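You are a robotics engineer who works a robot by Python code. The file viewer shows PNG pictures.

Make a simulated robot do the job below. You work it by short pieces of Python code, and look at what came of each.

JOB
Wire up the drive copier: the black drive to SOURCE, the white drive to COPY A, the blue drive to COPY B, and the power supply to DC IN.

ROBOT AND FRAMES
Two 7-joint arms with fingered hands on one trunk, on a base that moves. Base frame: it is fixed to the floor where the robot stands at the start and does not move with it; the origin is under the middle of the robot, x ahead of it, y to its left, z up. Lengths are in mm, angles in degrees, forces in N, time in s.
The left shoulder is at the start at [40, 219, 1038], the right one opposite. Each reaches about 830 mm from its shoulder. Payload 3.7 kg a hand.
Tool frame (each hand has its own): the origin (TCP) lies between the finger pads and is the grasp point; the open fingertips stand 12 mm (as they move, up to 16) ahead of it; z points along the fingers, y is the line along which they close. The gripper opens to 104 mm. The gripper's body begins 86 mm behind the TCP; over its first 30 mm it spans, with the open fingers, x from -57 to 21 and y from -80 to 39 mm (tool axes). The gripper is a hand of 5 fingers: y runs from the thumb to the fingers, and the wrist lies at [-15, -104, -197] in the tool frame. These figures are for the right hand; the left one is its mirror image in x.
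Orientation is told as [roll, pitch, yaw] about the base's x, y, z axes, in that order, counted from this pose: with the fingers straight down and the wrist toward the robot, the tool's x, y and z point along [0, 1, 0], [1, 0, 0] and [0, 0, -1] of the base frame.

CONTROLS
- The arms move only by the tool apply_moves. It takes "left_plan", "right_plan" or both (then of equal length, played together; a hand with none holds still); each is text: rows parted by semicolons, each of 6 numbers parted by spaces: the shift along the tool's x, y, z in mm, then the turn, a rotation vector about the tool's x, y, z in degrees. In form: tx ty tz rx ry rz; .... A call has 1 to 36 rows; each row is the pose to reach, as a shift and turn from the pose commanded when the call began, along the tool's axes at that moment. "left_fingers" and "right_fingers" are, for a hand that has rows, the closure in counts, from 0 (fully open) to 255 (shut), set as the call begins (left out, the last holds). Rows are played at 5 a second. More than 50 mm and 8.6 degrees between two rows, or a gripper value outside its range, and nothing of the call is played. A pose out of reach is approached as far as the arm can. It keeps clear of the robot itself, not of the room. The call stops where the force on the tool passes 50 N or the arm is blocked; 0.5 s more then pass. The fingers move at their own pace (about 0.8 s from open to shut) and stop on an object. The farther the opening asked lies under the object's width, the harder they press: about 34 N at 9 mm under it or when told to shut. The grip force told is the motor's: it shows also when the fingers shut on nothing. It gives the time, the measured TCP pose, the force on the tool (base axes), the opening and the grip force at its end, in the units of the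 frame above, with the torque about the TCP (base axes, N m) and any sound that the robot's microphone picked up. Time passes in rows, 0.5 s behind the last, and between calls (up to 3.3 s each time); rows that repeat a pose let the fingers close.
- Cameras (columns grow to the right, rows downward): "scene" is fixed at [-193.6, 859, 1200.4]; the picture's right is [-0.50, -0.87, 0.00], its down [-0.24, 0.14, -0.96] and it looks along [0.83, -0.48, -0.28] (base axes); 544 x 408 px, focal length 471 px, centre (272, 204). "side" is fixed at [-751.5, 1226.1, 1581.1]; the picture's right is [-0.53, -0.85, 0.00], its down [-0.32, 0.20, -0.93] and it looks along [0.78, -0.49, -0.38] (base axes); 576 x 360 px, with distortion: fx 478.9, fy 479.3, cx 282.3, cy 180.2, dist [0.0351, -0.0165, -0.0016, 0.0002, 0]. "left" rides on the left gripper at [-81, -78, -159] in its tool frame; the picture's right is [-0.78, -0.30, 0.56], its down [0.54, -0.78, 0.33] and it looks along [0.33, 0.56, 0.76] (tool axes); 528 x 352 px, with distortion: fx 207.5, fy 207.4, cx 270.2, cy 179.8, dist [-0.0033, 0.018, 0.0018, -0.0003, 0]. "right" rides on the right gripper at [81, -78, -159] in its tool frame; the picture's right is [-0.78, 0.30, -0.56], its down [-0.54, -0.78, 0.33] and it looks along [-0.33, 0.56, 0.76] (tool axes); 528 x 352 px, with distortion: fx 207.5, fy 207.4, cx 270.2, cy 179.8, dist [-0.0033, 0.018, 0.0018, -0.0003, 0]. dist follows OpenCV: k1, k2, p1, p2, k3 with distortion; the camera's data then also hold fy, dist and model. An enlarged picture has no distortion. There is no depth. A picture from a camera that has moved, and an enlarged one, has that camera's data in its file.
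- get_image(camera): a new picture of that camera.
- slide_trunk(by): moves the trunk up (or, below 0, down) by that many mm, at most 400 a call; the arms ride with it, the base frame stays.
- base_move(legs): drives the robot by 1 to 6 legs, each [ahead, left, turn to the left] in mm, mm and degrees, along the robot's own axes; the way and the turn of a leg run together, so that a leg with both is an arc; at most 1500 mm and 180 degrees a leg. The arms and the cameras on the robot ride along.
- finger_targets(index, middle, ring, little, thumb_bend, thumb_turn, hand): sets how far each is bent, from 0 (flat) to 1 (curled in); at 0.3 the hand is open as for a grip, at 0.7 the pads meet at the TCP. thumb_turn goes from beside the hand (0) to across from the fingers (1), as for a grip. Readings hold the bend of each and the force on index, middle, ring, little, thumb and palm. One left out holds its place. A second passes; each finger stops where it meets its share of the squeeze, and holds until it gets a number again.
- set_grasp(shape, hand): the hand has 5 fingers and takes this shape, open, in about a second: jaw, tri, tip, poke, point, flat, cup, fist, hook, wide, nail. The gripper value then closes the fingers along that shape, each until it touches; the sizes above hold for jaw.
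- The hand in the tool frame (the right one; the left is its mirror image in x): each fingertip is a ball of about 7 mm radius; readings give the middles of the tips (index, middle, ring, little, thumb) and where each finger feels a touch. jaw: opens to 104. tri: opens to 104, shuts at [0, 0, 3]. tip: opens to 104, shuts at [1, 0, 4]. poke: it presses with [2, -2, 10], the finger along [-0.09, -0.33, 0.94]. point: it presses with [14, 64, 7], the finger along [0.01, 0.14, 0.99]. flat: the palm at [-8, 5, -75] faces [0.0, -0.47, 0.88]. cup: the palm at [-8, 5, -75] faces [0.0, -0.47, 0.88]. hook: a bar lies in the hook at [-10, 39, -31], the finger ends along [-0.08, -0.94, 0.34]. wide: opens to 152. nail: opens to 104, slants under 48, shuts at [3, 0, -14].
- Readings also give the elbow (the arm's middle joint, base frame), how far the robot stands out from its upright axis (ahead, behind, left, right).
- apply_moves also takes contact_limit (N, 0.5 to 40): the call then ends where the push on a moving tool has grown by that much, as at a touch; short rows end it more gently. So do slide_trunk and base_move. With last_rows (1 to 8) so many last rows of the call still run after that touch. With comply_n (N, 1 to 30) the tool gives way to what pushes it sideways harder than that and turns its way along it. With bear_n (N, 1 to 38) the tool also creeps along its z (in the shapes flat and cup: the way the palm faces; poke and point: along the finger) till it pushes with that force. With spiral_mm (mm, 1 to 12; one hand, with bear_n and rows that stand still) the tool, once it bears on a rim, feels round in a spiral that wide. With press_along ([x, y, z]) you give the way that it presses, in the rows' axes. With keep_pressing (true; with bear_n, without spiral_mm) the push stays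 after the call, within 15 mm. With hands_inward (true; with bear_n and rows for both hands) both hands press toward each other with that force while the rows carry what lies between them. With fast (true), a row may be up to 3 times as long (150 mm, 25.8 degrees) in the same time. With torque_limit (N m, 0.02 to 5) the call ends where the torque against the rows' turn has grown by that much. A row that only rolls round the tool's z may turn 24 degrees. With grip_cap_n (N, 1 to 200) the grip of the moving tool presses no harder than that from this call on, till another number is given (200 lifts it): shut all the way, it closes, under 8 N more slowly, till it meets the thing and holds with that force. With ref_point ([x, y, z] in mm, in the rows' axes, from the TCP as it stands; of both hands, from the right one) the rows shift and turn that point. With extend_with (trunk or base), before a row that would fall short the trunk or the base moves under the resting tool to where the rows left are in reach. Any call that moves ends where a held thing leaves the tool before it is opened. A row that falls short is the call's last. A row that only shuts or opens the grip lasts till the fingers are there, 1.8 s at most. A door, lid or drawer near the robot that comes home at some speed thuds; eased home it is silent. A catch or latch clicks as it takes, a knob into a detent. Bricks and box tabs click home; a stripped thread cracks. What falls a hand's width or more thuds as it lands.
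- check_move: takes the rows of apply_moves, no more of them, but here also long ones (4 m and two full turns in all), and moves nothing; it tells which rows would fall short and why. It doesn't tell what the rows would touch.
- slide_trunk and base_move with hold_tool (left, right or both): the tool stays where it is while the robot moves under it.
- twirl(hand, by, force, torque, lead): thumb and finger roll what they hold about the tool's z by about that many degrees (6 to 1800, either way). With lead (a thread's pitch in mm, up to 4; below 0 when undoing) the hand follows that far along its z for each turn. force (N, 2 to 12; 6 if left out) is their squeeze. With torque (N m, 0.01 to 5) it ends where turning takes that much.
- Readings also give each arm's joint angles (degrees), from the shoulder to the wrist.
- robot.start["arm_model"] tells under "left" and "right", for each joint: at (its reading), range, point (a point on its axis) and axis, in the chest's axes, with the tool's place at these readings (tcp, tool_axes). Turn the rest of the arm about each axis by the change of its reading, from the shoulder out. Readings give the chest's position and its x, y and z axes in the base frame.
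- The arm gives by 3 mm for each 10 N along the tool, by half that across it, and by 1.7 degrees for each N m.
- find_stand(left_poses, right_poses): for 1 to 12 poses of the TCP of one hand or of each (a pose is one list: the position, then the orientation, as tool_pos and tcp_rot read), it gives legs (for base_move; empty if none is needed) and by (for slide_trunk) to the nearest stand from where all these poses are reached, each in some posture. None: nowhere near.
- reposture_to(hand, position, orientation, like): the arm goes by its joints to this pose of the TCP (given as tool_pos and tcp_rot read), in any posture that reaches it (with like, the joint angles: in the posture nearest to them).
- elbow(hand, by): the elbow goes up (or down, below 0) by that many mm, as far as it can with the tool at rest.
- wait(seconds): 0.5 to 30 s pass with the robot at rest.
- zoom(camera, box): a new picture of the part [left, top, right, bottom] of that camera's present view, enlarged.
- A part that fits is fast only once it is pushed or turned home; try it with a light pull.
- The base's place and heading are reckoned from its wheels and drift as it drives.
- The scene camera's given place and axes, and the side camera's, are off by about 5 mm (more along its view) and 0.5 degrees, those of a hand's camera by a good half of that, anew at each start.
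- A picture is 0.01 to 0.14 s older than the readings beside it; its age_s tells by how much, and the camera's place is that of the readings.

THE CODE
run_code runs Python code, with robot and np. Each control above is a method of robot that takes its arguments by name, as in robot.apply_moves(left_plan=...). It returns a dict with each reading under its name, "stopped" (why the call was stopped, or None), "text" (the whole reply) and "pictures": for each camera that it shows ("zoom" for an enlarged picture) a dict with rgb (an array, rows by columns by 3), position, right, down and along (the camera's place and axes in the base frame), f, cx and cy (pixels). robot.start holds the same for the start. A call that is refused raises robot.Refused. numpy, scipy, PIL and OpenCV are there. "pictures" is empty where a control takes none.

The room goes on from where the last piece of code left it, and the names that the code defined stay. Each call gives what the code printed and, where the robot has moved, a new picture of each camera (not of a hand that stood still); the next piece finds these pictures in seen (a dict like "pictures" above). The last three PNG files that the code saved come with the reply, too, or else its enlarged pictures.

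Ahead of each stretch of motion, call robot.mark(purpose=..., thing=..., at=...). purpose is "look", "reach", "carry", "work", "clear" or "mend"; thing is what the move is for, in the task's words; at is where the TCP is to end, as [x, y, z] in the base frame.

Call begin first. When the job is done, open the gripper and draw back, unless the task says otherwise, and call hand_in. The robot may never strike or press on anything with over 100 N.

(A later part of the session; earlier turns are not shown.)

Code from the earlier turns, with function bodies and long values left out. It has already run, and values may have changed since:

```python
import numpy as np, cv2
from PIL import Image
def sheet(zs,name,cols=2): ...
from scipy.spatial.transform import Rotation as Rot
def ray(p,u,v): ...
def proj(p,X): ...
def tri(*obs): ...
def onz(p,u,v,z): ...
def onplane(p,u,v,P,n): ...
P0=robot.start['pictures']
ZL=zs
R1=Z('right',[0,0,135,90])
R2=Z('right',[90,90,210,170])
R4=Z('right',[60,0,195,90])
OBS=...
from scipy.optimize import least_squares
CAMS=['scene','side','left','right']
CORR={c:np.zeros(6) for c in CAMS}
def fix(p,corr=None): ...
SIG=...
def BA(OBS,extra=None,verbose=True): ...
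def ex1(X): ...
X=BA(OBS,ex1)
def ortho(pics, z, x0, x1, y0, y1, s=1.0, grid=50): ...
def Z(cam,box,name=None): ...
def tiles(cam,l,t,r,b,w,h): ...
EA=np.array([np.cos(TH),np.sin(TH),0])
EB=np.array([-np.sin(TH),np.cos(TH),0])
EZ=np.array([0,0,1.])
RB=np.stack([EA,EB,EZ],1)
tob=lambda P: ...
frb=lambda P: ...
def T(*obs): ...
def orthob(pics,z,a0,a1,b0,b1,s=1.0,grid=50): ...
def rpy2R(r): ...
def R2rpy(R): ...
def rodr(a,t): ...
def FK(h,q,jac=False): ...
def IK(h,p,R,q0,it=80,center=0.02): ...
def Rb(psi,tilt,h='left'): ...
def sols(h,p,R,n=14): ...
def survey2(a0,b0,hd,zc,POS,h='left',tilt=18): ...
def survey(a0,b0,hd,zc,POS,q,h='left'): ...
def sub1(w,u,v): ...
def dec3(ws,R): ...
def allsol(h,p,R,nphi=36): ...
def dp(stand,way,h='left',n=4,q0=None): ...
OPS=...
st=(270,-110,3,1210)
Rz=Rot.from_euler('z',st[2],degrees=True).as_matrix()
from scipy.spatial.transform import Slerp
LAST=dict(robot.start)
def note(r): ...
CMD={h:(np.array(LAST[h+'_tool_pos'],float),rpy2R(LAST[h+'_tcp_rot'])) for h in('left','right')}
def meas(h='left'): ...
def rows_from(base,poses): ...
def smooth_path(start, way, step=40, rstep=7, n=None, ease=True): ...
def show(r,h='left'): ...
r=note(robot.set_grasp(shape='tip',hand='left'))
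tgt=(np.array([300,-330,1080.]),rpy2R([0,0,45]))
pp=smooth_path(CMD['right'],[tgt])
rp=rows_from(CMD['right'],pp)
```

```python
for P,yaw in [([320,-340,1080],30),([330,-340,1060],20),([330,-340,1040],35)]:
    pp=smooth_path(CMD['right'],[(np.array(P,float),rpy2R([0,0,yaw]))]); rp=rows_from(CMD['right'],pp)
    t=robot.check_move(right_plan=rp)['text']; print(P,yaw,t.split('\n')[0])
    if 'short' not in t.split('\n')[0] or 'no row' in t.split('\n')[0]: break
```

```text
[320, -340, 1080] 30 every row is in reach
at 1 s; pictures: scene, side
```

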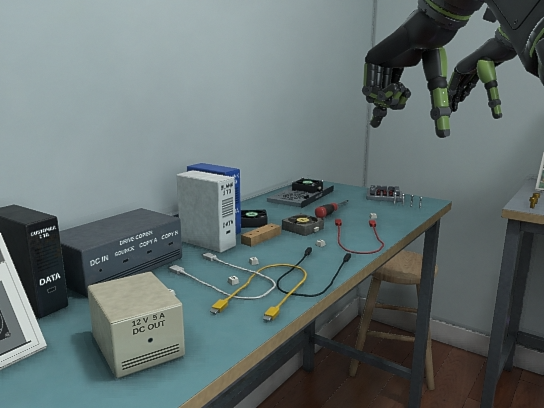

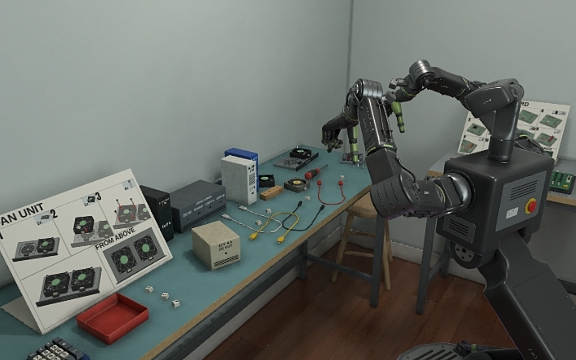

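```python
r=note(robot.apply_moves(right_plan=rp,left_plan='; '.join(['0 0 0 0 0 0']*len(pp)),left_fingers=176)); show(r); show(r,'right')
CMD['right']=pp[-1]
c=proj(fix(P0['scene']),meas()[0])[0]
c2=proj(fix(P0['side']),meas()[0])[0]
sheet([Z('scene',[c[0]-48,c[1]-55,c[0]+48,c[1]+17]),Z('left',[210,150,330,230]),Z('side',[c2[0]-40,c2[1]-35,c2[0]+40,c2[1]+15]),Z('scene',[c[0]-70,c[1]-120,c[0]+120,c[1]+22])],'a.png')
```

```text
t 4.2 stopped None
  tool_pos [253.6, 389.6, 1130.5]
  tcp_rot [-0.1, 0.0, 0.0]
  contact_force [1.1, -0.6, 0.4]
  torque [-0.01, 0.0, 0.05]
  finger_gap 34.7
  finger_force 0.0
  finger forces [0.1, 0.1, 0.1, 0.0, 0.0, 0.1]
  fingertips [[-1.3, 22.8, 4.1], [9.2, -4.0, -47.2], [24.2, -6.7, -54.8], [36.0, -8.0, -63.1], [-0.2, -23.9, 2.4]]
  joint angles [50.1, 118.8, 0.0, 114.8, 121.5, -90.6, 21.6]
  elbow [-64.4, 496.9, 1150.4]
t 4.2 stopped None
  tool_pos [320.1, -343.6, 1079.5]
  tcp_rot [0.0, -0.5, 29.9]
  contact_force [-0.2, 0.1, 0.8]
  torque [0.01, 0.0, -0.01]
  finger_gap 103.7
  finger_force 0.1
  finger forces [0.0, 0.0, 0.0, 0.1, 0.0, 0.1]
  fingertips [[6.7, 58.0, 3.4], [-10.8, 59.1, 3.8], [-27.9, 59.0, -0.3], [-42.5, 56.8, -19.1], [0.5, -58.1, 2.0]]
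  joint angles [111.8, 84.9, -59.6, 114.7, -67.7, 98.0, -170.5]
  elbow [79.7, -533.9, 1062.0]
at 4 s; pictures: scene, right, left, side, a.png
```

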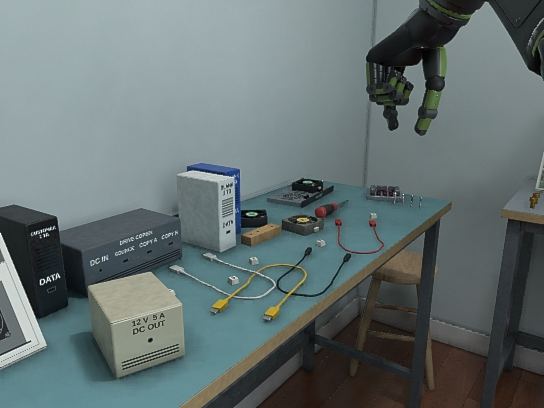

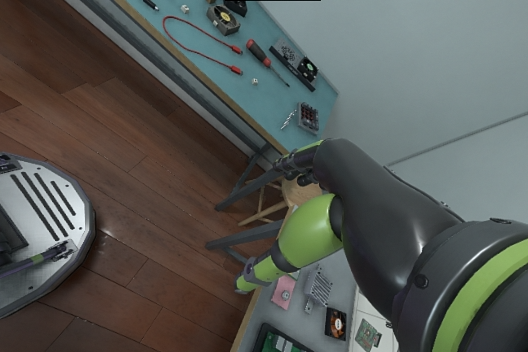

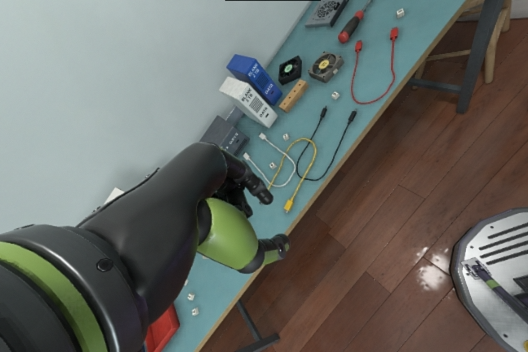

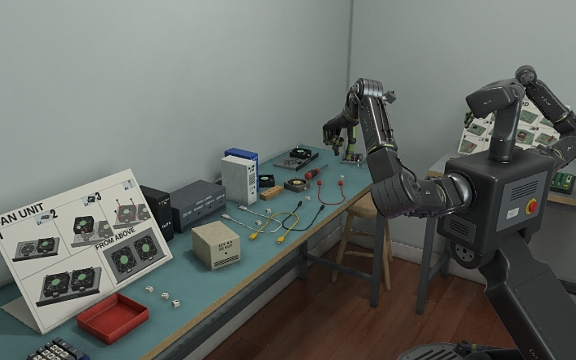

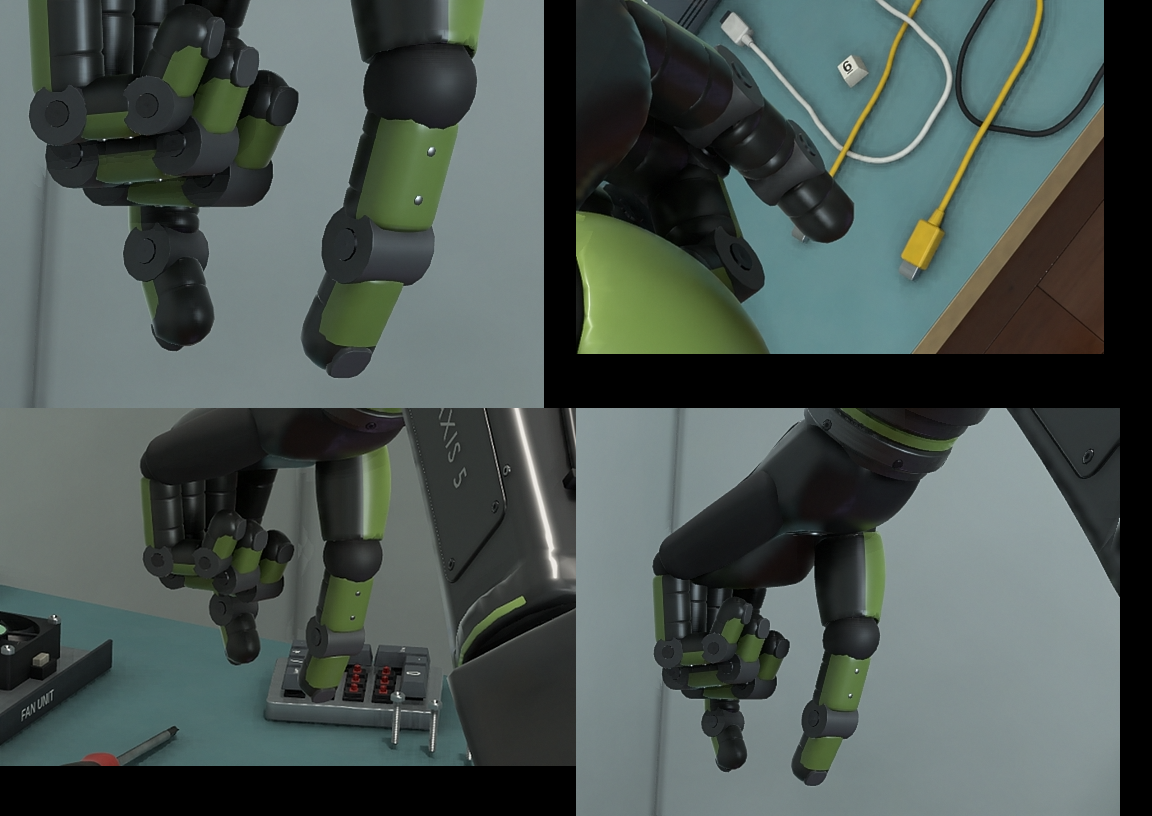

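```python
for c,p in seen.items(): p['cam']=c
print('poster2',tob(onz(fix(seen['right']),352,340,800)),tob(onz(fix(seen['right']),353,295,800)))
robot.mark(purpose='reach',thing='stand at the bench for the red lead',at=[343,470,1300])
r=note(robot.slide_trunk(by=170)); print(r['stopped'],r['chest position'],r['stands out'])
r=note(robot.base_move(legs=[[284.7,-58.7,26.7]])); print(r['text'])
print(tob([*r['robot x, y, heading'][:2],0]))
```

```text
poster2 [ 176.8 -934.   800. ] [ 280.8 -917.   800. ]
None [-0.0, 0.3, 1205.9] [401.0, 313.0, 573.0, 599.0]
time: 9.6
left_tool_pos: [346.6, 471.7, 1300.4]
left_tcp_rot: [0.1, 0.0, 26.2]
left_contact_force: [0.6, 0.4, 0.4]
left_torque: [-0.02, 0.0, 0.04]
left_finger_gap: 34.7
left_finger_force: 0.1
left_shape: tip
left_bend: [0.57, 0.93, 0.95, 0.96, 0.57, 1.0]
left_finger forces: [0.0, 0.1, 0.1, 0.0, 0.0, 0.0]
left_fingertips: [[-1.3, 22.8, 4.1], [9.2, -4.0, -47.2], [24.2, -6.7, -54.8], [36.0, -8.0, -63.1], [-0.2, -23.9, 2.4]]
left_joint angles: [50.3, 118.8, -0.1, 114.7, 121.5, -90.6, 21.5]
left_elbow: [11.6, 426.9, 1319.0]
right_tool_pos: [730.2, -157.6, 1249.2]
right_tcp_rot: [0.0, -0.4, 55.9]
right_contact_force: [-0.4, -0.1, -0.7]
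right_torque: [0.01, -0.02, -0.03]
right_finger_gap: 103.7
right_finger_force: 0.1
right_shape: jaw
right_bend: [0.3, 0.3, 0.3, 0.3, 0.3, 0.97]
right_finger forces: [0.0, 0.0, 0.0, 0.1, 0.0, 0.0]
right_fingertips: [[6.7, 58.0, 3.4], [-10.8, 59.1, 3.8], [-27.9, 59.0, -0.3], [-42.5, 56.8, -19.1], [0.5, -58.1, 2.0]]
right_joint angles: [114.6, 84.9, -62.5, 114.7, -67.5, 97.8, -170.5]
right_elbow: [593.9, -436.1, 1234.1]
trunk travel left (down, up): [-444.0, 28.0]
robot x, y, heading: [290.5, 8.9, 26.2]
stands out: [403.0, 312.0, 573.0, 599.0]
chest position: [290.5, 9.2, 1205.6]
chest axes: [[0.897, 0.442, -0.0007], [-0.442, 0.897, 0.0002], [0.0007, 0.0001, 1.0]]
[ 269.6 -108.6    0. ]
at 10 s; pictures: scene, right, left, side
```

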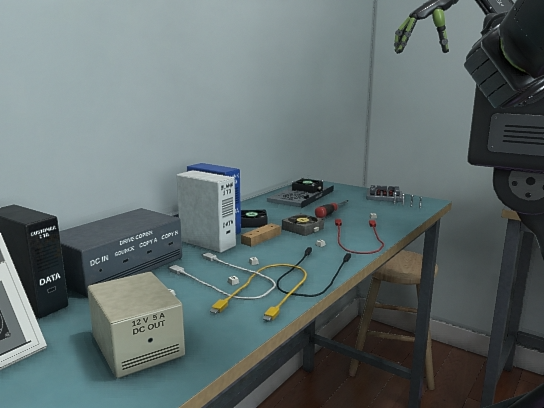

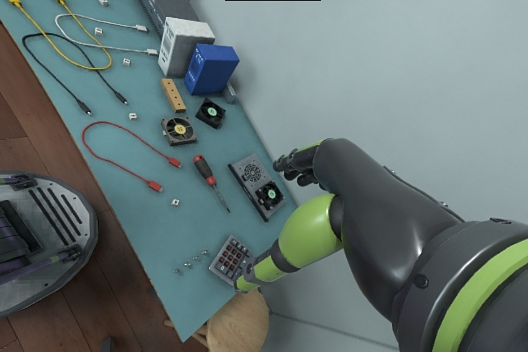

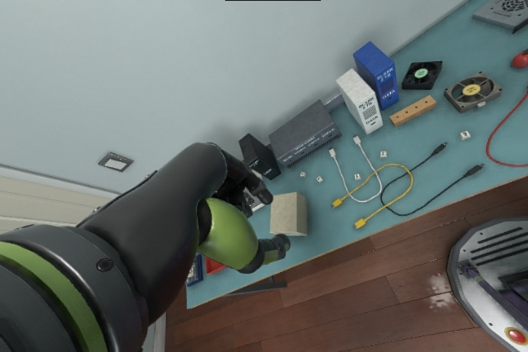

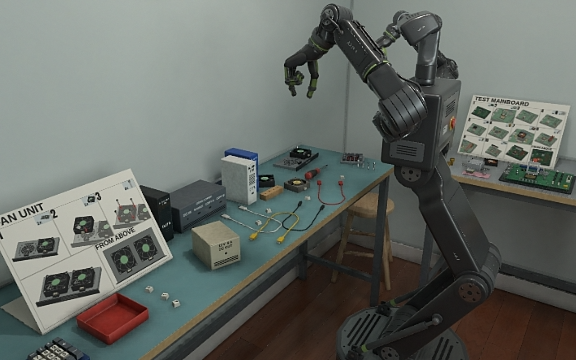

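```python
def pic(cam):
    p=robot.get_image(camera=cam)['pictures'][cam]; p['cam']=cam; p['ep']=1; return p
G=np.zeros(3) # drift of the early frame
def fix(p,corr=None,g=None,dv=None):
    if p['cam']=='none': return p
    c=(CORR if corr is None else corr)[p['cam']]; g=G if g is None else g
    if dv is not None: c=c+dv
    if '_A' not in p:
        A=np.array([p['right'],p['down'],p['along']],float).T; U,_,Vt=np.linalg.svd(A); p['_A']=U@Vt
    A=p['_A']; q={k:p[k] for k in('f','fy','cx','cy','dist','cam','rgb') if k in p}
    pos=np.array(p['position'],float)+A@c[:3]; A2=A@Rot.from_rotvec(np.radians(c[3:])).as_matrix()
    if p['cam'] in('scene','side') or p.get('ep',0)==0:
        Rg=rodr(EZ,np.radians(g[2])); o=np.array([290,9,0.]); pos=Rg@(pos-o)+o+[g[0],g[1],0]; A2=Rg@A2
    q['position']=pos; q['right'],q['down'],q['along']=A2.T
    return q
def zoom_at(p,P,mm=None,mag=6):
    q=fix(p); c=proj(q,P)[0]; H,W=p['rgb'].shape[:2]
    w=W/mag
    if mm: w=max(12,mm*p['f']/((np.array(P)-q['position'])@q['along']))
    h=w*H/W
    if (np.array(P)-q['position'])@q['along']<=0 or not(0<c[0]<W and 0<c[1]<H): return None
    l=np.clip(c[0]-w/2,0,W-w); t=np.clip(c[1]-h/2,0,H-h)
    z=Z(p['cam'],[l,t,l+w,t+h]); z['ep']=1; z['t']=LAST['time']; return z
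def rectify(z,P,u,v,hw,hh,s=8,gray=True):
    xs=np.arange(-int(hw*s),int(hw*s)+1)/s; ys=np.arange(-int(hh*s),int(hh*s)+1)/s
    W=P+xs[None,:,None]*u+ys[:,None,None]*v
    uv=proj(fix(z),W.reshape(-1,3)).reshape(len(ys),len(xs),2).astype(np.float32)
    im=z['rgb'] if not gray else cv2.cvtColor(z['rgb'],cv2.COLOR_RGB2GRAY).astype(np.float32)
    return cv2.remap(im,uv[...,0],uv[...,1],cv2.INTER_CUBIC if gray else cv2.INTER_LINEAR,borderMode=cv2.BORDER_REPLICATE)
def peak(M):
    j,i=np.unravel_index(M.argmax(),M.shape); di=dj=0
    if 0<i<M.shape[1]-1: di=.5*(M[j,i-1]-M[j,i+1])/(M[j,i-1]-2*M[j,i]+M[j,i+1]-1e-9)
    if 0<j<M.shape[0]-1: dj=.5*(M[j-1,i]-M[j+1,i])/(M[j-1,i]-2*M[j,i]+M[j+1,i]-1e-9)
    return i+di-(M.shape[1]-1)/2,j+dj-(M.shape[0]-1)/2,M.max()
LM={}
def addlm(k,P,u,v,hw,hh,z,sym=False):
    P=np.array(P,float)
    if sym:
        a=rectify(z,P,u,v,hw,hh); b=rectify(z,P,u,v,hw+3,hh+3)
        i,j,m=peak(cv2.matchTemplate(b,np.ascontiguousarray(a[::-1,::-1]),cv2.TM_CCOEFF_NORMED)); P=P+u*i/16+v*j/16
    LM[k]=dict(P=P,u=u,v=v,hw=hw,hh=hh,ref=rectify(z,P,u,v,hw,hh))
def match(k,z,rad=8):
    L=LM[k]; b=rectify(z,L['P'],L['u'],L['v'],L['hw']+rad,L['hh']+rad)
    i,j,m=peak(cv2.matchTemplate(b,L['ref'],cv2.TM_CCOEFF_NORMED))
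    uv=proj(fix(z),L['P']+L['u']*i/8+L['v']*j/8)[0]
    return uv,m,(i/8,j/8)
def dirb(deg): return frb([np.cos(np.radians(deg)),np.sin(np.radians(deg)),0])
P1={c:pic(c) for c in CAMS}
for k in('copyB','copyA','src','dcin','kDATA','wDATA','dcout'):
    u=-EB if k!='dcout' else dirb(-111.5); z=zoom_at(P1['scene'],X[k],mag=8)
    addlm(k,X[k],u,-EZ,9.5 if 'dc' not in k else 6.5,5.5 if 'dc' not in k else 6.5,z,True)
addlm('bDATA',X['bDATA'],-EB,-EZ,9.5,5.5,R4,True)
for k,z in (('key6',ZL[1]),('key2',R1),('key9',R2),('key8',ZL[2])): addlm(k,X[k],-EB,-EA,4.5,4.5,z)
for k in('h1','h4'): addlm(k,X[k],-EB,-EA,6,6,R4,True)
OB={k:[] for k in LM}
for k in LM:
    for p,u,v in OBS[k]:
        if p['cam'] in('left','right'):
            uv,m,d=match(k,p,3); OB[k].append((p,*uv))
def observe(p,keys=None,rad=8,thr=.8,minang=12,store=True):
    out={}
    for k in keys or LM:
        L=LM[k]; n=np.cross(L['v'],L['u']); d=fix(p)['position']-L['P']
        if (d@n)/np.linalg.norm(d)<np.sin(np.radians(minang)): continue
        z=zoom_at(p,L['P'])
        if z is None: continue
        uv,m,d=match(k,z,rad); out[k]=(round(float(m),2),round(d[0],1),round(d[1],1))
        if m>thr and store: OB[k].append((z,*uv))
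    return out
for c in CAMS: print(c,observe(P1[c],rad=12))
ims=[cv2.resize(LM[k]['ref'],(160,120)) for k in LM]; Image.fromarray(np.clip(np.vstack([np.hstack(ims[:7]),np.hstack(ims[7:14])]),0,255).astype(np.uint8)).save('a.png')
```

```text
scene {'copyB': (0.98, np.float64(-0.1), np.float64(-0.1)), 'copyA': (0.98, np.float64(-0.1), np.float64(-0.1)), 'src': (0.99, np.float64(-0.1), np.float64(-0.1)), 'dcin': (0.98, np.float64(-0.0), np.float64(-0.1)), 'kDATA': (0.98, np.float64(-0.1), np.float64(-0.1)), 'wDATA': (1.0, np.float64(-0.1), np.float64(-0.1)), 'dcout': (1.0, np.float64(-0.0), np.float64(-0.0)), 'bDATA': (0.33, np.float64(9.4), np.float64(-11.9)), 'key6': (0.91, np.float64(0.1), np.float64(1.0)), 'key2': (0.96, np.float64(0.2), np.float64(0.0)), 'key9': (0.95, np.float64(-0.1), np.float64(-0.4)), 'key8': (0.91, np.float64(-0.2), np.float64(-0.1)), 'h1': (0.95, np.float64(-0.6), np.float64(0.3)), 'h4': (0.97, np.float64(-0.8), np.float64(0.2))}
side {'copyB': (0.9, np.float64(-0.1), np.float64(-0.2)), 'copyA': (0.94, np.float64(0.0), np.float64(-0.1)), 'src': (0.94, np.float64(-0.1), np.float64(0.0)), 'dcin': (0.93, np.float64(-0.0), np.float64(-0.0)), 'kDATA': (0.91, np.float64(0.1), np.float64(0.0)), 'wDATA': (0.99, np.float64(-0.2), np.float64(-0.4)), 'dcout': (0.99, np.float64(-0.5), np.float64(-0.6)), 'bDATA': (0.4, np.float64(-4.4), np.float64(-5.6)), 'key6': (0.95, np.float64(0.7), np.float64(0.4)), 'key2': (0.92, np.float64(0.8), np.float64(-0.6)), 'key9': (0.86, np.float64(0.9), np.float64(-1.1)), 'key8': (0.86, np.float64(1.8), np.float64(-1.0)), 'h1': (0.93, np.float64(0.2), np.float64(-0.2)), 'h4': (0.97, np.float64(-0.3), np.float64(-0.3))}
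left {'copyB': (0.9, np.float64(7.3), np.float64(-0.6)), 'copyA': (0.88, np.float64(8.0), np.float64(-2.3)), 'src': (0.87, np.float64(8.5), np.float64(-3.1)), 'dcin': (0.85, np.float64(9.6), np.float64(-4.4)), 'kDATA': (0.73, np.float64(11.2), np.float64(-6.5)), 'wDATA': (0.99, np.float64(6.8), np.float64(1.6)), 'bDATA': (0.94, np.float64(7.5), np.float64(3.4)), 'key6': (0.96, np.float64(5.1), np.float64(-0.0)), 'key2': (0.99, np.float64(5.3), np.float64(0.4)), 'key9': (0.99, np.float64(3.7), np.float64(2.4)), 'h1': (0.99, np.float64(6.1), np.float64(2.1)), 'h4': (0.99, np.float64(5.6), np.float64(3.0))}
right {'copyB': (0.86, np.float64(-1.3), np.float64(-1.2)), 'copyA': (0.87, np.float64(1.5), np.float64(-3.1)), 'wDATA': (0.99, np.float64(-2.8), np.float64(1.6)), 'bDATA': (0.94, np.float64(-2.3), np.float64(3.1)), 'key6': (0.94, np.float64(-4.3), np.float64(0.6)), 'key2': (0.99, np.float64(-2.9), np.float64(0.9)), 'key9': (0.99, np.float64(-2.3), np.float64(3.0)), 'key8': (0.95, np.float64(-1.4), np.float64(6.7)), 'h1': (0.99, np.float64(-1.2), np.float64(2.0)), 'h4': (0.99, np.float64(-0.9), np.float64(3.0))}
at 10 s; pictures: a.png
```

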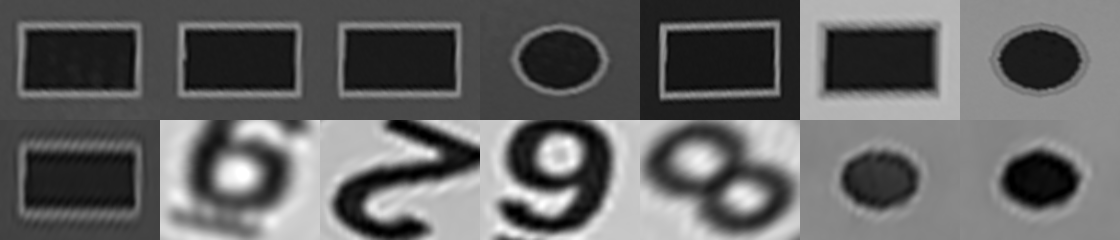

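```python
from scipy.sparse import lil_matrix
def BA2(keys=None,verbose=True,extra=True):
    global G
    keys=[k for k in (keys or OB) if len(OB[k])>=2]
    shots={}
    rec=[]
    for ki,k in enumerate(keys):
        for p,u,v in OB[k]:
            fix(p); sid=(p['cam'],p.get('ep',0),p.get('t',0)) if p['cam'] in('left','right') else (p['cam'],)
            si=shots.setdefault(sid,len(shots))
            o,d=ray({**{a:p[a] for a in('f','cx','cy')},**{a:p[a] for a in('fy','dist') if a in p},'position':np.zeros(3),'right':[1,0,0],'down':[0,1,0],'along':[0,0,1]},u,v)
            rec.append((ki,si,CAMS.index(p['cam']),p['cam'] in('scene','side') or p.get('ep',0)==0,np.array(p['position'],float),p['_A'],d,p['cam'] in('left','right')))
    KI,SI,CI,EP,PO,AA,DD,HC=[np.array([r[i] for r in rec]) for i in range(8)]; ns=len(shots)
    sg=np.array([SIG[c] for c in CAMS]); ss=np.array([.3,.3,.3,.05,.05,.05])
    def parts(x): return x[:24].reshape(4,6),x[24:27],x[27:27+6*ns].reshape(ns,6),x[27+6*ns:].reshape(-1,3)
    def geo(x):
        C,g,S,Xs=parts(x); c=C[CI]+S[SI]*HC[:,None]
        pos=PO+np.einsum('nij,nj->ni',AA,c[:,:3]); d=np.einsum('nij,nj->ni',AA,Rot.from_rotvec(np.radians(c[:,3:])).apply(DD))
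        Rg=rodr(EZ,np.radians(g[2])); o=np.array([290,9,0.])
        pos=np.where(EP[:,None],(pos-o)@Rg.T+o+[g[0],g[1],0],pos); d=np.where(EP[:,None],d@Rg.T,d)
        v=Xs[KI]-pos; return np.cross(v,d),np.linalg.norm(v,axis=1)
    def res(x):
        C,g,S,Xs=parts(x); e,dist=geo(x); Xd=dict(zip(keys,Xs))
        r=[(C/sg).ravel(),g/[10,10,2],(S/ss).ravel(),(e/np.hypot(0.12,dist*0.0004)[:,None]).ravel()]
        ex=[]
        for grp,s in ((['key6','key2','key9','key8'],.3),(['h1','h4'],.3),(['copyB','copyA','src','dcin'],.15),(['copyB','kDATA','wDATA','bDATA','dcout'],.4)):
            grp=[k for k in grp if k in Xd]; ex+=[(Xd[k][2]-Xd[grp[0]][2])/s for k in grp[1:]]
        if all(k in Xd for k in('copyB','copyA','src','dcin')):
            u=Xd['dcin']-Xd['copyB']; u=u/np.linalg.norm(u); ex+=[np.cross(u,Xd[k]-Xd['copyB'])[2]/.1 for k in('copyA','src')]
        return np.concatenate(r+[np.array(ex)])
    x0=np.concatenate([CORR[c] for c in CAMS]+[G,np.zeros(6*ns)]+[LM[k]['P'] for k in keys])
    s=least_squares(res,x0,loss='soft_l1',f_scale=2.5,x_scale='jac',max_nfev=60)
    C,G,S,Xs=parts(s.x)
    for i,c in enumerate(CAMS): CORR[c]=C[i].copy()
    e=np.linalg.norm(geo(s.x)[0],axis=1)
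    for k,P in zip(keys,Xs): LM[k]['P']=P.copy()
    global SHOT; SHOT={sid:S[i] for sid,i in shots.items()}
    if verbose:
        print('G',np.round(G,2).tolist(),{c:np.round(CORR[c],2).tolist() for c in CAMS})
        for i,k in enumerate(keys): print(k,tob(Xs[i]),e[KI==i][-8:])
BA2()
d=LM['dcin']['P']-LM['copyB']['P']; print(np.degrees(np.arctan2(d[1],d[0]))-90-23.7)
def tiles(p,l,t,r,b,w,h):
    out=[];H,Wd=p['rgb'].shape[:2]
    for y in range(t,b,h-4):
        for x in range(l,r,w-4):
            x0=min(x,Wd-w);y0=min(y,H-h); z=Z(p['cam'],[x0,y0,x0+w,y0+h]); z['ep']=1; out.append(z)
    return out
TL1=tiles(P1['left'],220,40,528,250,90,60)
TR1=tiles(P1['right'],0,0,260,230,90,60)
Image.fromarray(np.vstack([orthob([P1['left']]+TL1,802,520,960,-380,700,1.3),orthob([P1['right']]+TR1,802,520,960,-380,700,1.3)])).save('c.png')
Image.fromarray(np.vstack([orthob(TL1,965,800,1060,-40,560,2),orthob(TL1,888,590,800,300,900,2)])).save('b.png')
```

```text
G [-1.9, -1.99, -0.64] {'scene': [0.91, -1.8, 6.21, -0.01, 0.55, 0.01], 'side': [0.42, 0.24, 1.21, 0.12, -0.07, 0.05], 'left': [0.49, 0.11, -2.77, 0.03, 0.14, 0.08], 'right': [-2.51, 0.61, -2.66, -0.37, -0.04, -0.32]}
copyB [885.6 222.1 845.9] [0.1 0.1 0.2 0.  0.1]
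copyA [886.6 279.  845.9] [0.1 0.1 0.1 0.1]
src [887.6 335.8 845.9] [0.  0.1 0. ]
dcin [888.5 390.6 845.9] [0.  0.1 0. ]
kDATA [887.5 485.5 845.9] [0. 0.]
wDATA [834.6  95.4 845.9] [0.  0.1 0.  0.1 0.  0. ]
dcout [636.7 492.9 845.9] [0.  0.1]
bDATA [882.4  16.8 845.9] [0.  0.1 0.1 0. ]
key6 [718.  218.7 811.5] [0.  0.1 0.  0.  0.1]
key2 [744.4 120.5 811.6] [0.  0.1 0.1 0.1 0.1 0.1]
key9 [681.6 -55.8 811.6] [0. 0. 0. 0. 0.]
key8 [ 666.1 -326.6  811.5] [0.1 0.1 0.1 0.1 0.1]
h1 [822.5  29.1 823.1] [0.  0.1 0.1 0.  0.1 0.1]
h4 [816.5 -48.4 823.1] [0.  0.  0.  0.2 0.  0. ]
-0.9942054075308953
at 10 s; pictures: c.png, b.png
```

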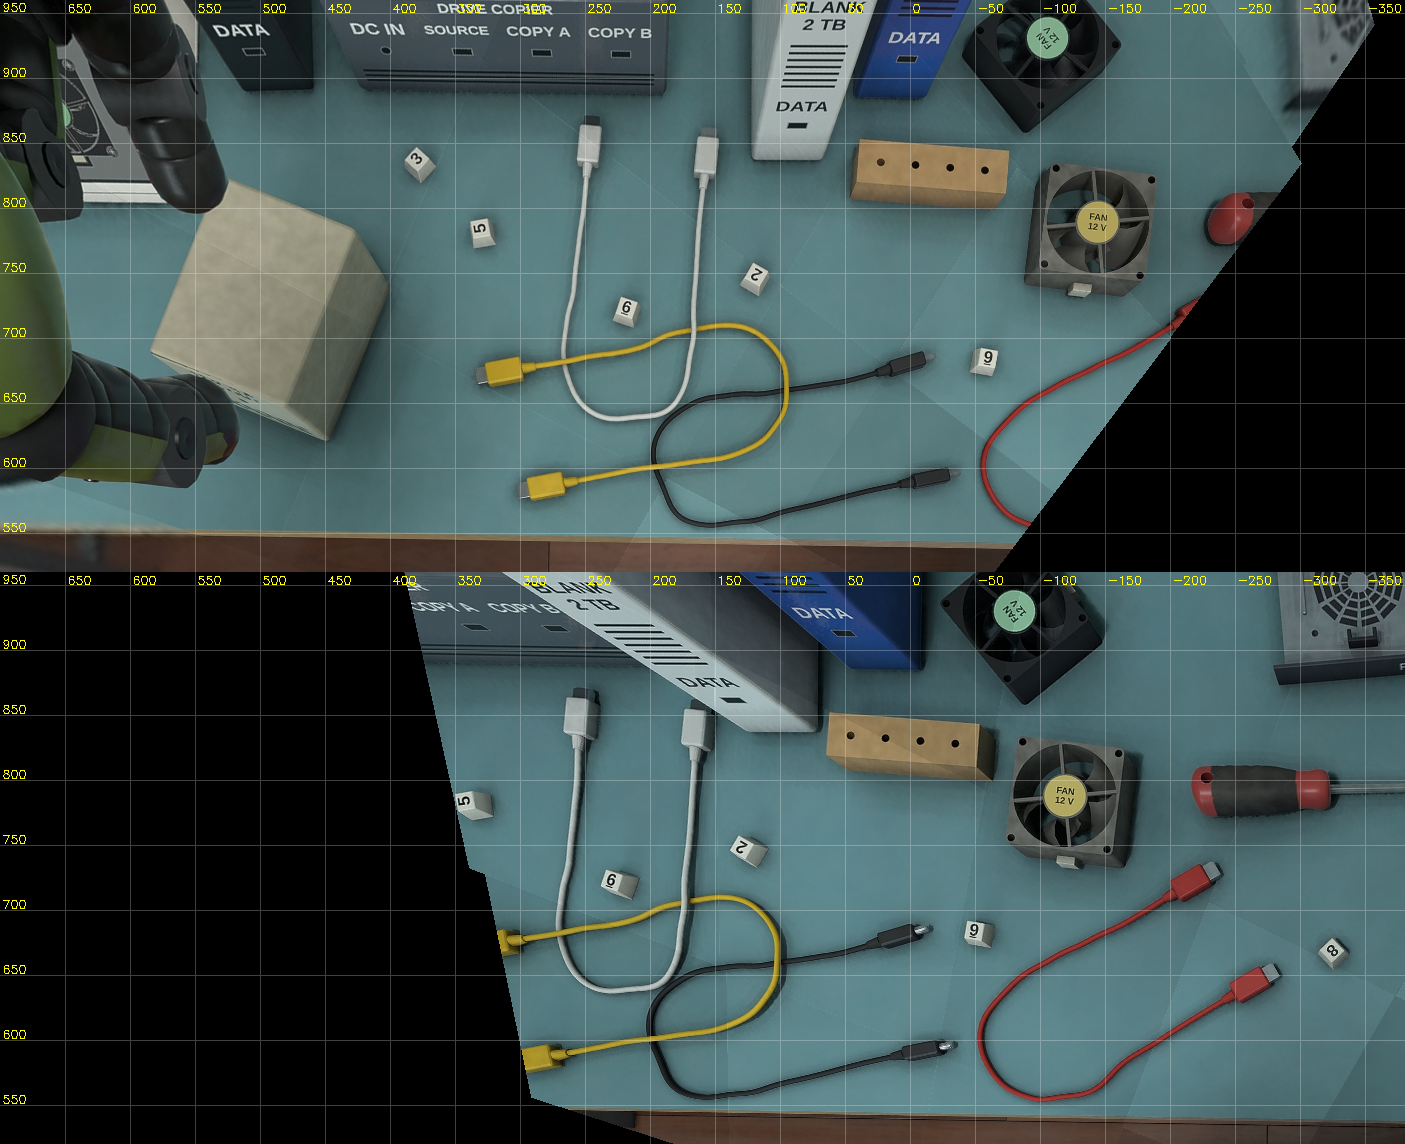

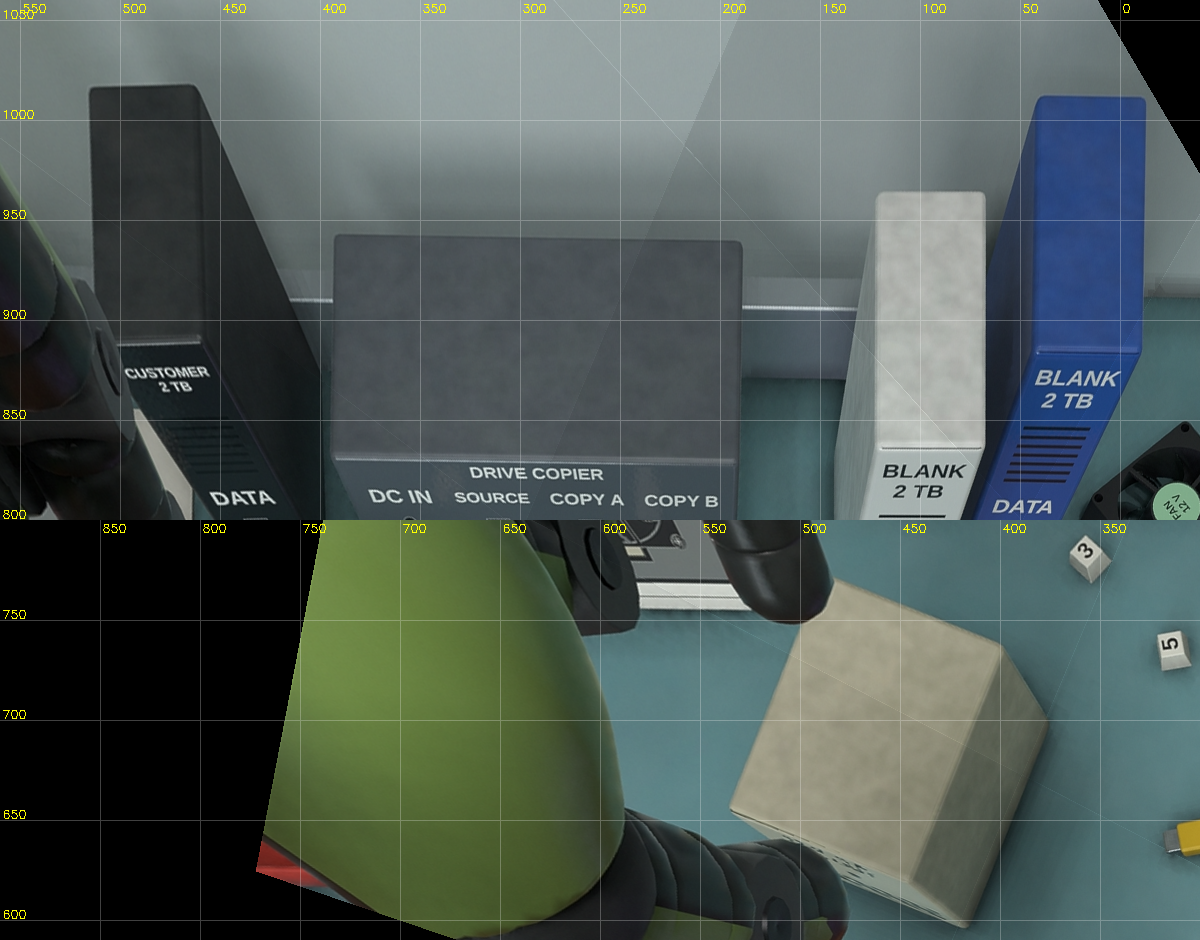

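```python
for k,P in (('key3',(834,377,811.5)),('key5',(781,328,811.5))):
    pass
ZT=800.9
def chest():
    return np.array(LAST['chest position'],float),np.array(LAST['chest axes'],float).T
def pose(a,b,z,psi,tilt=15): return frb([a,b,z]),RB@Rb(psi,tilt)
def options(ps,h='left',nphi=24):
    c,A=chest(); s=allsol(h,A.T@(ps[0]-c),A.T@ps[1],nphi); s=s.copy(); s[:,8:]=tob(s[:,8:]@A.T+c); return s[np.argsort(-s[:,7])]
c,A=chest(); ST=(*tob(c)[:2],LAST['robot x, y, heading'][2]-23.7,c[2]); print(ST)
for first in ((722,-216),(643,-259)):
    r=dp(ST,[(*first,980,-60,15),(*first,808,-60,15),(630,-130,1050,-65,15),(640,-110,1290,-75,15),(620,360,1280,-90,15),(760,420,1050,-45,15),(870,486,848,0,15)])
    for f in r: print(first,f,r[f][0]); print(np.round(r[f][1]).astype(int))
```

```text
(np.float64(269.6979029103773), np.float64(-108.34173325983245), 2.5, np.float64(1205.6))
(722, -216) A 8.072678318217887
[[  90   -5  -98   95   52  -96  133   18  355  172    0]
 [  55   -4  -91   82   16  -91  121   19  296  173 -182]
 [ 115    8 -102  127   71  -90  148   17  329  244  130]
 [ 145   21  -94  107  105  -83  104   25  213  313  250]
 [  91   81  -35   89   98 -107   17    8  103  528   19]
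 [  39   73  -21   95   56  -76   58   39  116  519  -63]
 [  58   34  -37   32   13  -64   90   30  277  387 -127]]
(722, -216) B 8.06486052053694
[[  90   -5  -98   95 -128   96  -47   18  355  172    0]
 [  73   -8 -113   82 -143   82  -41   15  335  153  -97]
 [ 115    8 -102  127 -109   90  -32   17  329  244  130]
 [ 145   21  -94  107  -75   83  -76   25  213  313  250]
 [  91   81  -35   89  -82  107 -163    8  103  528   19]
 [  39   73  -21   95 -124   76 -122   39  116  519  -63]
 [  63   38  -59   32 -150   62  -84   14  277  399 -108]]
(643, -259) A 8.072678318217887
[[  87  -14  -95   99   52 -107  142    8  342  119  -19]
 [  63  -14 -108   85   28  -96  141    9  307  122 -143]
 [ 106   10  -95  127   67  -98  144   17  344  251   87]
 [ 129   20  -76  107   94 -100  107   15  274  307  197]
 [  91   81  -35   89   98 -107   17    8  103  528   19]
 [  39   73  -21   95   56  -76   58   39  116  519  -63]
 [  58   34  -37   32   13  -64   90   30  277  387 -127]]
(643, -259) B 8.06486052053694
[[  87  -14  -95   99 -128  107  -38    8  342  119  -19]
 [  63  -14 -108   85 -152   96  -39    9  307  122 -143]
 [ 106   10  -95  127 -113   98  -36   17  344  251   87]
 [ 129   20  -76  107  -86  100  -73   15  274  307  197]
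 [  91   81  -35   89  -82  107 -163    8  103  528   19]
 [  39   73  -21   95 -124   76 -122   39  116  519  -63]
 [  63   38  -59   32 -150   62  -84   14  277  399 -108]]
at 10 s; pictures: none, as the robot has not moved
```

```python
def repost(ps,like,h='left'):
    r=note(robot.reposture_to(hand=h,position=[float(v) for v in ps[0]],orientation=[float(v) for v in R2rpy(ps[1])],like=[float(v) for v in like]))
    CMD[h]=ps; return r
def where(h='left'):
    p,R=meas(h); Rr=RB.T@R; y=Rr[:,1]; psi=np.degrees(np.arctan2(y[1],y[0]))-90; psi=(psi+180)%360-180
    d=np.array([np.cos(np.radians(psi)),np.sin(np.radians(psi)),0])
    return np.r_[tob(p),psi,np.degrees(np.arctan2(Rr[:,2]@d,-Rr[2,2])),np.degrees(np.arcsin(y[2]))]
def show(r,h='left'):
    print('t',r['time'],'stopped',r['stopped'],'| a b z psi tilt roll',where(h),'F',tob(r[h+'_contact_force']),'T',np.round(tob(r[h+'_torque']),2).tolist())
    print('  gap',r[h+'_finger_gap'],'grip',r[h+'_finger_force'],r[h+'_finger forces'],'tips',r[h+'_fingertips'][0],r[h+'_fingertips'][4],'q',r[h+'_joint angles'],'elbow',tob(r[h+'_elbow']))
    known=('time','left_','right_','trunk','robot x','stands','chest')
    ex=[l for l in r['text'].split('\n') if not l.startswith(known)]
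    if ex: print('  >>',ex)
robot.mark(purpose='reach',thing='red lead, first plug (for the black drive)',at=[float(v) for v in frb([722,-216,812])])
r=repost(pose(712,-200,990,-60),[88,-2,-97,97,50,-96,133]); show(r)
```

```text
t 14.7 stopped None | a b z psi tilt roll [ 713.7 -201.8  990.   -60.2   15.     0.1] F [-0.3 -0.5  0.6] T [0.02, -0.02, 0.0]
  gap 34.7 grip 0.1 [0.0, 0.1, 0.0, 0.0, 0.0, 0.1] tips [-1.3, 22.8, 4.1] [-0.2, -23.9, 2.4] q [86.4, -1.2, -92.9, 100.7, 48.3, -101.1, 131.5] elbow [ 614.2  100.  1187.8]
at 15 s; pictures: scene, left, side
```

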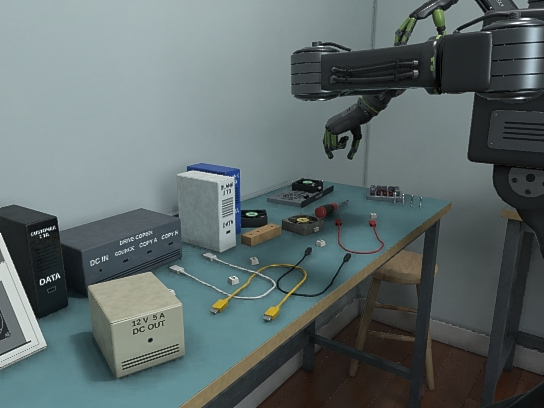

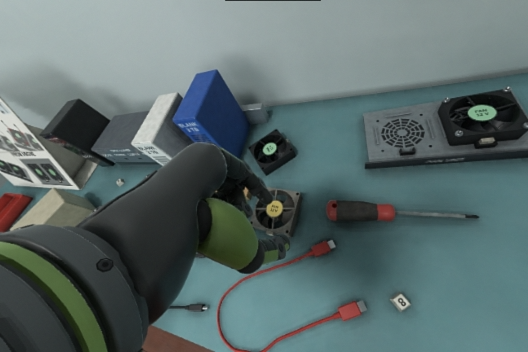

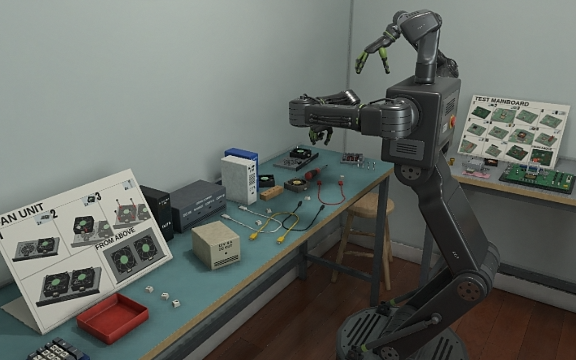

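```python
from scipy.spatial import ConvexHull
from scipy.ndimage import map_coordinates, gaussian_filter
DIM={'usb':dict(L=26.,W=17.,H=9.,r=1.5,lt=10.,wt=12.,ht=4.5),'dc':dict(L=28.,W=11.,H=11.,r=1.5,lt=10.,wt=5.5,ht=5.5)}
_sp=np.array([[np.cos(a)*np.cos(b),np.sin(a)*np.cos(b),np.sin(b)] for a in np.linspace(0,np.pi/2,5) for b in np.linspace(0,np.pi/2,5)])
def bodypts(D):
    h=np.array([D['L'],D['W'],D['H']])/2-D['r']
    return np.vstack([(h+D['r']*_sp)*[sx,sy,sz] for sx in(1,-1) for sy in(1,-1) for sz in(1,-1)])
def tippts(D):
    x0=D['L']/2
    if D['wt']==D['ht']:
        an=np.linspace(0,2*np.pi,24,endpoint=False); return np.array([[x,rr*np.cos(a),rr*np.sin(a)] for x,rr in((x0,D['wt']/2),(x0+D['lt']-2,D['wt']/2),(x0+D['lt'],D['wt']/2-1.2)) for a in an])
    return np.array([[x,sy*(D['wt']/2-t),sz*(D['ht']/2-t)] for x,t in((x0,0),(x0+D['lt']-3,0),(x0+D['lt'],1.0)) for sy in(1,-1) for sz in(1,-1)])
def relpts(D):
    an=np.linspace(0,2*np.pi,16,endpoint=False); return np.array([[x,rr*np.cos(a),rr*np.sin(a)] for x,rr in((-D['L']/2,4.0),(-D['L']/2-11,2.8)) for a in an])
def Rplug(psi,pitch=0,roll=0): return RB@Rot.from_euler('ZYX',[psi,-pitch,roll],degrees=True).as_matrix()
def angs(R):
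    e=Rot.from_matrix(RB.T@R).as_euler('ZYX',degrees=True); return np.array([e[0],-e[1],e[2]])
def hull(q,P,R,pts):
    uv=proj(q,P+pts@R.T); return uv[ConvexHull(uv).vertices]
def field(rgb,col):
    a=rgb.astype(np.float32); r,g,b=a[...,0],a[...,1],a[...,2]; s=r+g+b+12
    if col=='red': m=(r-(g+b)/2)/s*3
    elif col=='yellow': m=((r+g)/2-b)/s*3
    elif col=='white': m=r/128
    elif col=='black': m=1-g/90
    return gaussian_filter(m,0.8)
def fingers_mask(z,uv,h='left',rad=8.2):
    # is this outline point hidden by, or next to, a fingertip?
    p,R=z['hand']; q=fix(z); bad=np.zeros(len(uv),bool)
    for t,sg in((z['tips'][0],1),(z['tips'][4],-1)):
        for s in np.linspace(0,40,21):
            C=p+R@(np.array(t)+s*np.array([0,sg*.36,-.93])); c=proj(q,C)[0]; rr=(rad+s*.06)*q['f']/((C-q['position'])@q['along'])
            bad|=np.linalg.norm(uv-c,axis=1)<rr
    return bad
def edges(z,P,R,D,col,srch):
    q=fix(z); H=hull(q,P,R,bodypts(D)); sc=q['f']/np.linalg.norm(P-q['position'])
    if ('m',col) not in z: z[('m',col)]=field(z['rgb'],col)
    m=z[('m',col)]; cen=H.mean(0); pts=[];ns=[]
    seg=np.roll(H,-1,0)-H; ln=np.linalg.norm(seg,axis=1); cs=np.r_[0,np.cumsum(ln)]
    for s in np.linspace(0,cs[-1],120,endpoint=False):
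        i=np.searchsorted(cs,s,'right')-1; pts.append(H[i]+seg[i]*(s-cs[i])/ln[i]); n=np.array([seg[i][1],-seg[i][0]])/ln[i]; ns.append(n if n@(pts[-1]-cen)>0 else -n)
    pts=np.array(pts);ns=np.array(ns); ok=np.ones(len(pts),bool)
    for ex in(relpts(D),tippts(D)):
        E=hull(q,P,R,ex).astype(np.float32); ok&=np.array([cv2.pointPolygonTest(E,(float(a),float(b)),True)<-0.8*sc for a,b in pts])
    if 'hand' in z: ok&=~fingers_mask(z,pts)
    t=np.arange(-srch*sc,srch*sc+.01,.5); out=[]
    for p_,n in zip(pts[ok],ns[ok]):
        S=p_+t[:,None]*n
        if S.min()<1 or S[:,0].max()>m.shape[1]-2 or S[:,1].max()>m.shape[0]-2: continue
        g=-np.gradient(map_coordinates(m,[S[:,1],S[:,0]],order=1))*2; i=g.argmax()
        if g[i]<0.04 or i in(0,len(t)-1): continue
        w=np.clip(g[max(0,i-4):i+5]-g[i]*.4,0,None); out.append(np.r_[p_+n*(w@t[max(0,i-4):i+5]/w.sum()),n])
    return np.array(out).reshape(-1,4),sc
def fitplug(zs,P,ang,col,sig=(20,20,.3,20,1,1),kind='usb',dims=False,its=(4,2.5,1.5,1,.8),prior=None):
    D=dict(DIM[kind]); x0=np.r_[tob(P),ang,D['L'],D['W'],D['H'],D['r']]; x=x0.copy(); sg=np.r_[sig,[2,2,2,.7] if dims else [.001]*4]
    def un(x): return frb(x[:3]),Rplug(*x[3:6]),{**D,'L':x[6],'W':x[7],'H':x[8],'r':x[9]}
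    for srch in its:
        E=[edges(z,*un(x),col,srch) for z in zs]; qs=[fix(z) for z in zs]
        def res(x):
            P,R,Dd=un(x); W=P+bodypts(Dd)@R.T; r=[(x-x0)/sg]
            if prior: r.append(np.atleast_1d(prior(P,R)))
            for q,(e,sc),z in zip(qs,E,zs):
                if len(e): uv=proj(q,W); r.append(((uv@e[:,2:].T).max(0)-(e[:,:2]*e[:,2:]).sum(1))/sc/z.get('sg',.35 if z['cam']=='left' else .9))
            return np.concatenate(r)
        s=least_squares(res,x,loss='soft_l1',f_scale=.7,x_scale=np.minimum(sg,1)); x=s.x
    P,R,Dd=un(x)
    sd=np.sqrt(np.diag(np.linalg.inv(s.jac.T@s.jac)))
    print('plug',np.round(x,2).tolist() if dims else np.round(x[:6],2).tolist(),'sd',np.round(sd[:6],2).tolist(),'n',[len(e[0]) for e in E])
    return P,R,Dd,E
def draw(z,P,R,D,E=None,up=1.5,extra=()):
    q=fix(z); im=cv2.resize(z['rgb'],None,fx=up,fy=up,interpolation=cv2.INTER_CUBIC)
    T=lambda uv:np.round(((uv+.5)*up-.5)*16).astype(np.int32)
    if P is not None:
        for pts in(bodypts(D),tippts(D)): cv2.polylines(im,[T(hull(q,P,R,pts))],True,(0,255,0),1,cv2.LINE_AA,4)
    if E is not None:
        for e in E[0]: cv2.circle(im,tuple(int(v) for v in T(e[:2])),14,(255,0,255),-1,cv2.LINE_AA,4)
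    for W in extra: cv2.polylines(im,[T(proj(q,W))],True,(0,255,255),1,cv2.LINE_AA,4)
    return {'rgb':im}
def view(cam,P,mm=70,hand=False):
    z=zoom_at(pic(cam),P,mm)
    if z is not None and hand: z['hand']=meas(); z['tips']=LAST['left_fingertips']
    return z
L=pic('left'); print(observe(L))
Pg=frb([722,-216,ZT+4.5])
zs=[view(c,Pg) for c in('left','right','scene')]
for z in zs: z['sg']=.4
P,R,D,E=fitplug(zs,Pg,[-60,0,0],'red',sig=(20,20,3,20,1,1),dims=True)
sheet([draw(z,P,R,D,e,1.1) for z,e in zip(zs,E)],'a.png'); ZR1=zs
```

```text
{'copyB': (0.46, np.float64(5.7), np.float64(5.5)), 'copyA': (0.84, np.float64(1.9), np.float64(0.8)), 'src': (0.82, np.float64(1.7), np.float64(1.1)), 'dcin': (0.81, np.float64(1.1), np.float64(1.5)), 'kDATA': (0.65, np.float64(0.9), np.float64(1.6)), 'wDATA': (0.07, np.float64(-2.0), np.float64(6.3)), 'bDATA': (0.16, np.float64(-0.0), np.float64(8.0)), 'key6': (0.1, np.float64(-4.8), np.float64(-3.4)), 'key2': (0.3, np.float64(-5.4), np.float64(-1.4)), 'key9': (0.2, np.float64(3.3), np.float64(4.9)), 'key8': (0.92, np.float64(1.7), np.float64(-1.1)), 'h1': (0.49, np.float64(-8.0), np.float64(-2.3)), 'h4': (0.35, np.float64(-8.0), np.float64(-1.7))}
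plug [719.61, -219.14, 806.32, -60.3, 0.65, -13.45, 25.47, 16.93, 8.47, 1.87] sd [0.1, 0.16, 0.18, 0.38, 1.04, 1.43] n [80, 41, 63]
at 15 s; pictures: a.png
```

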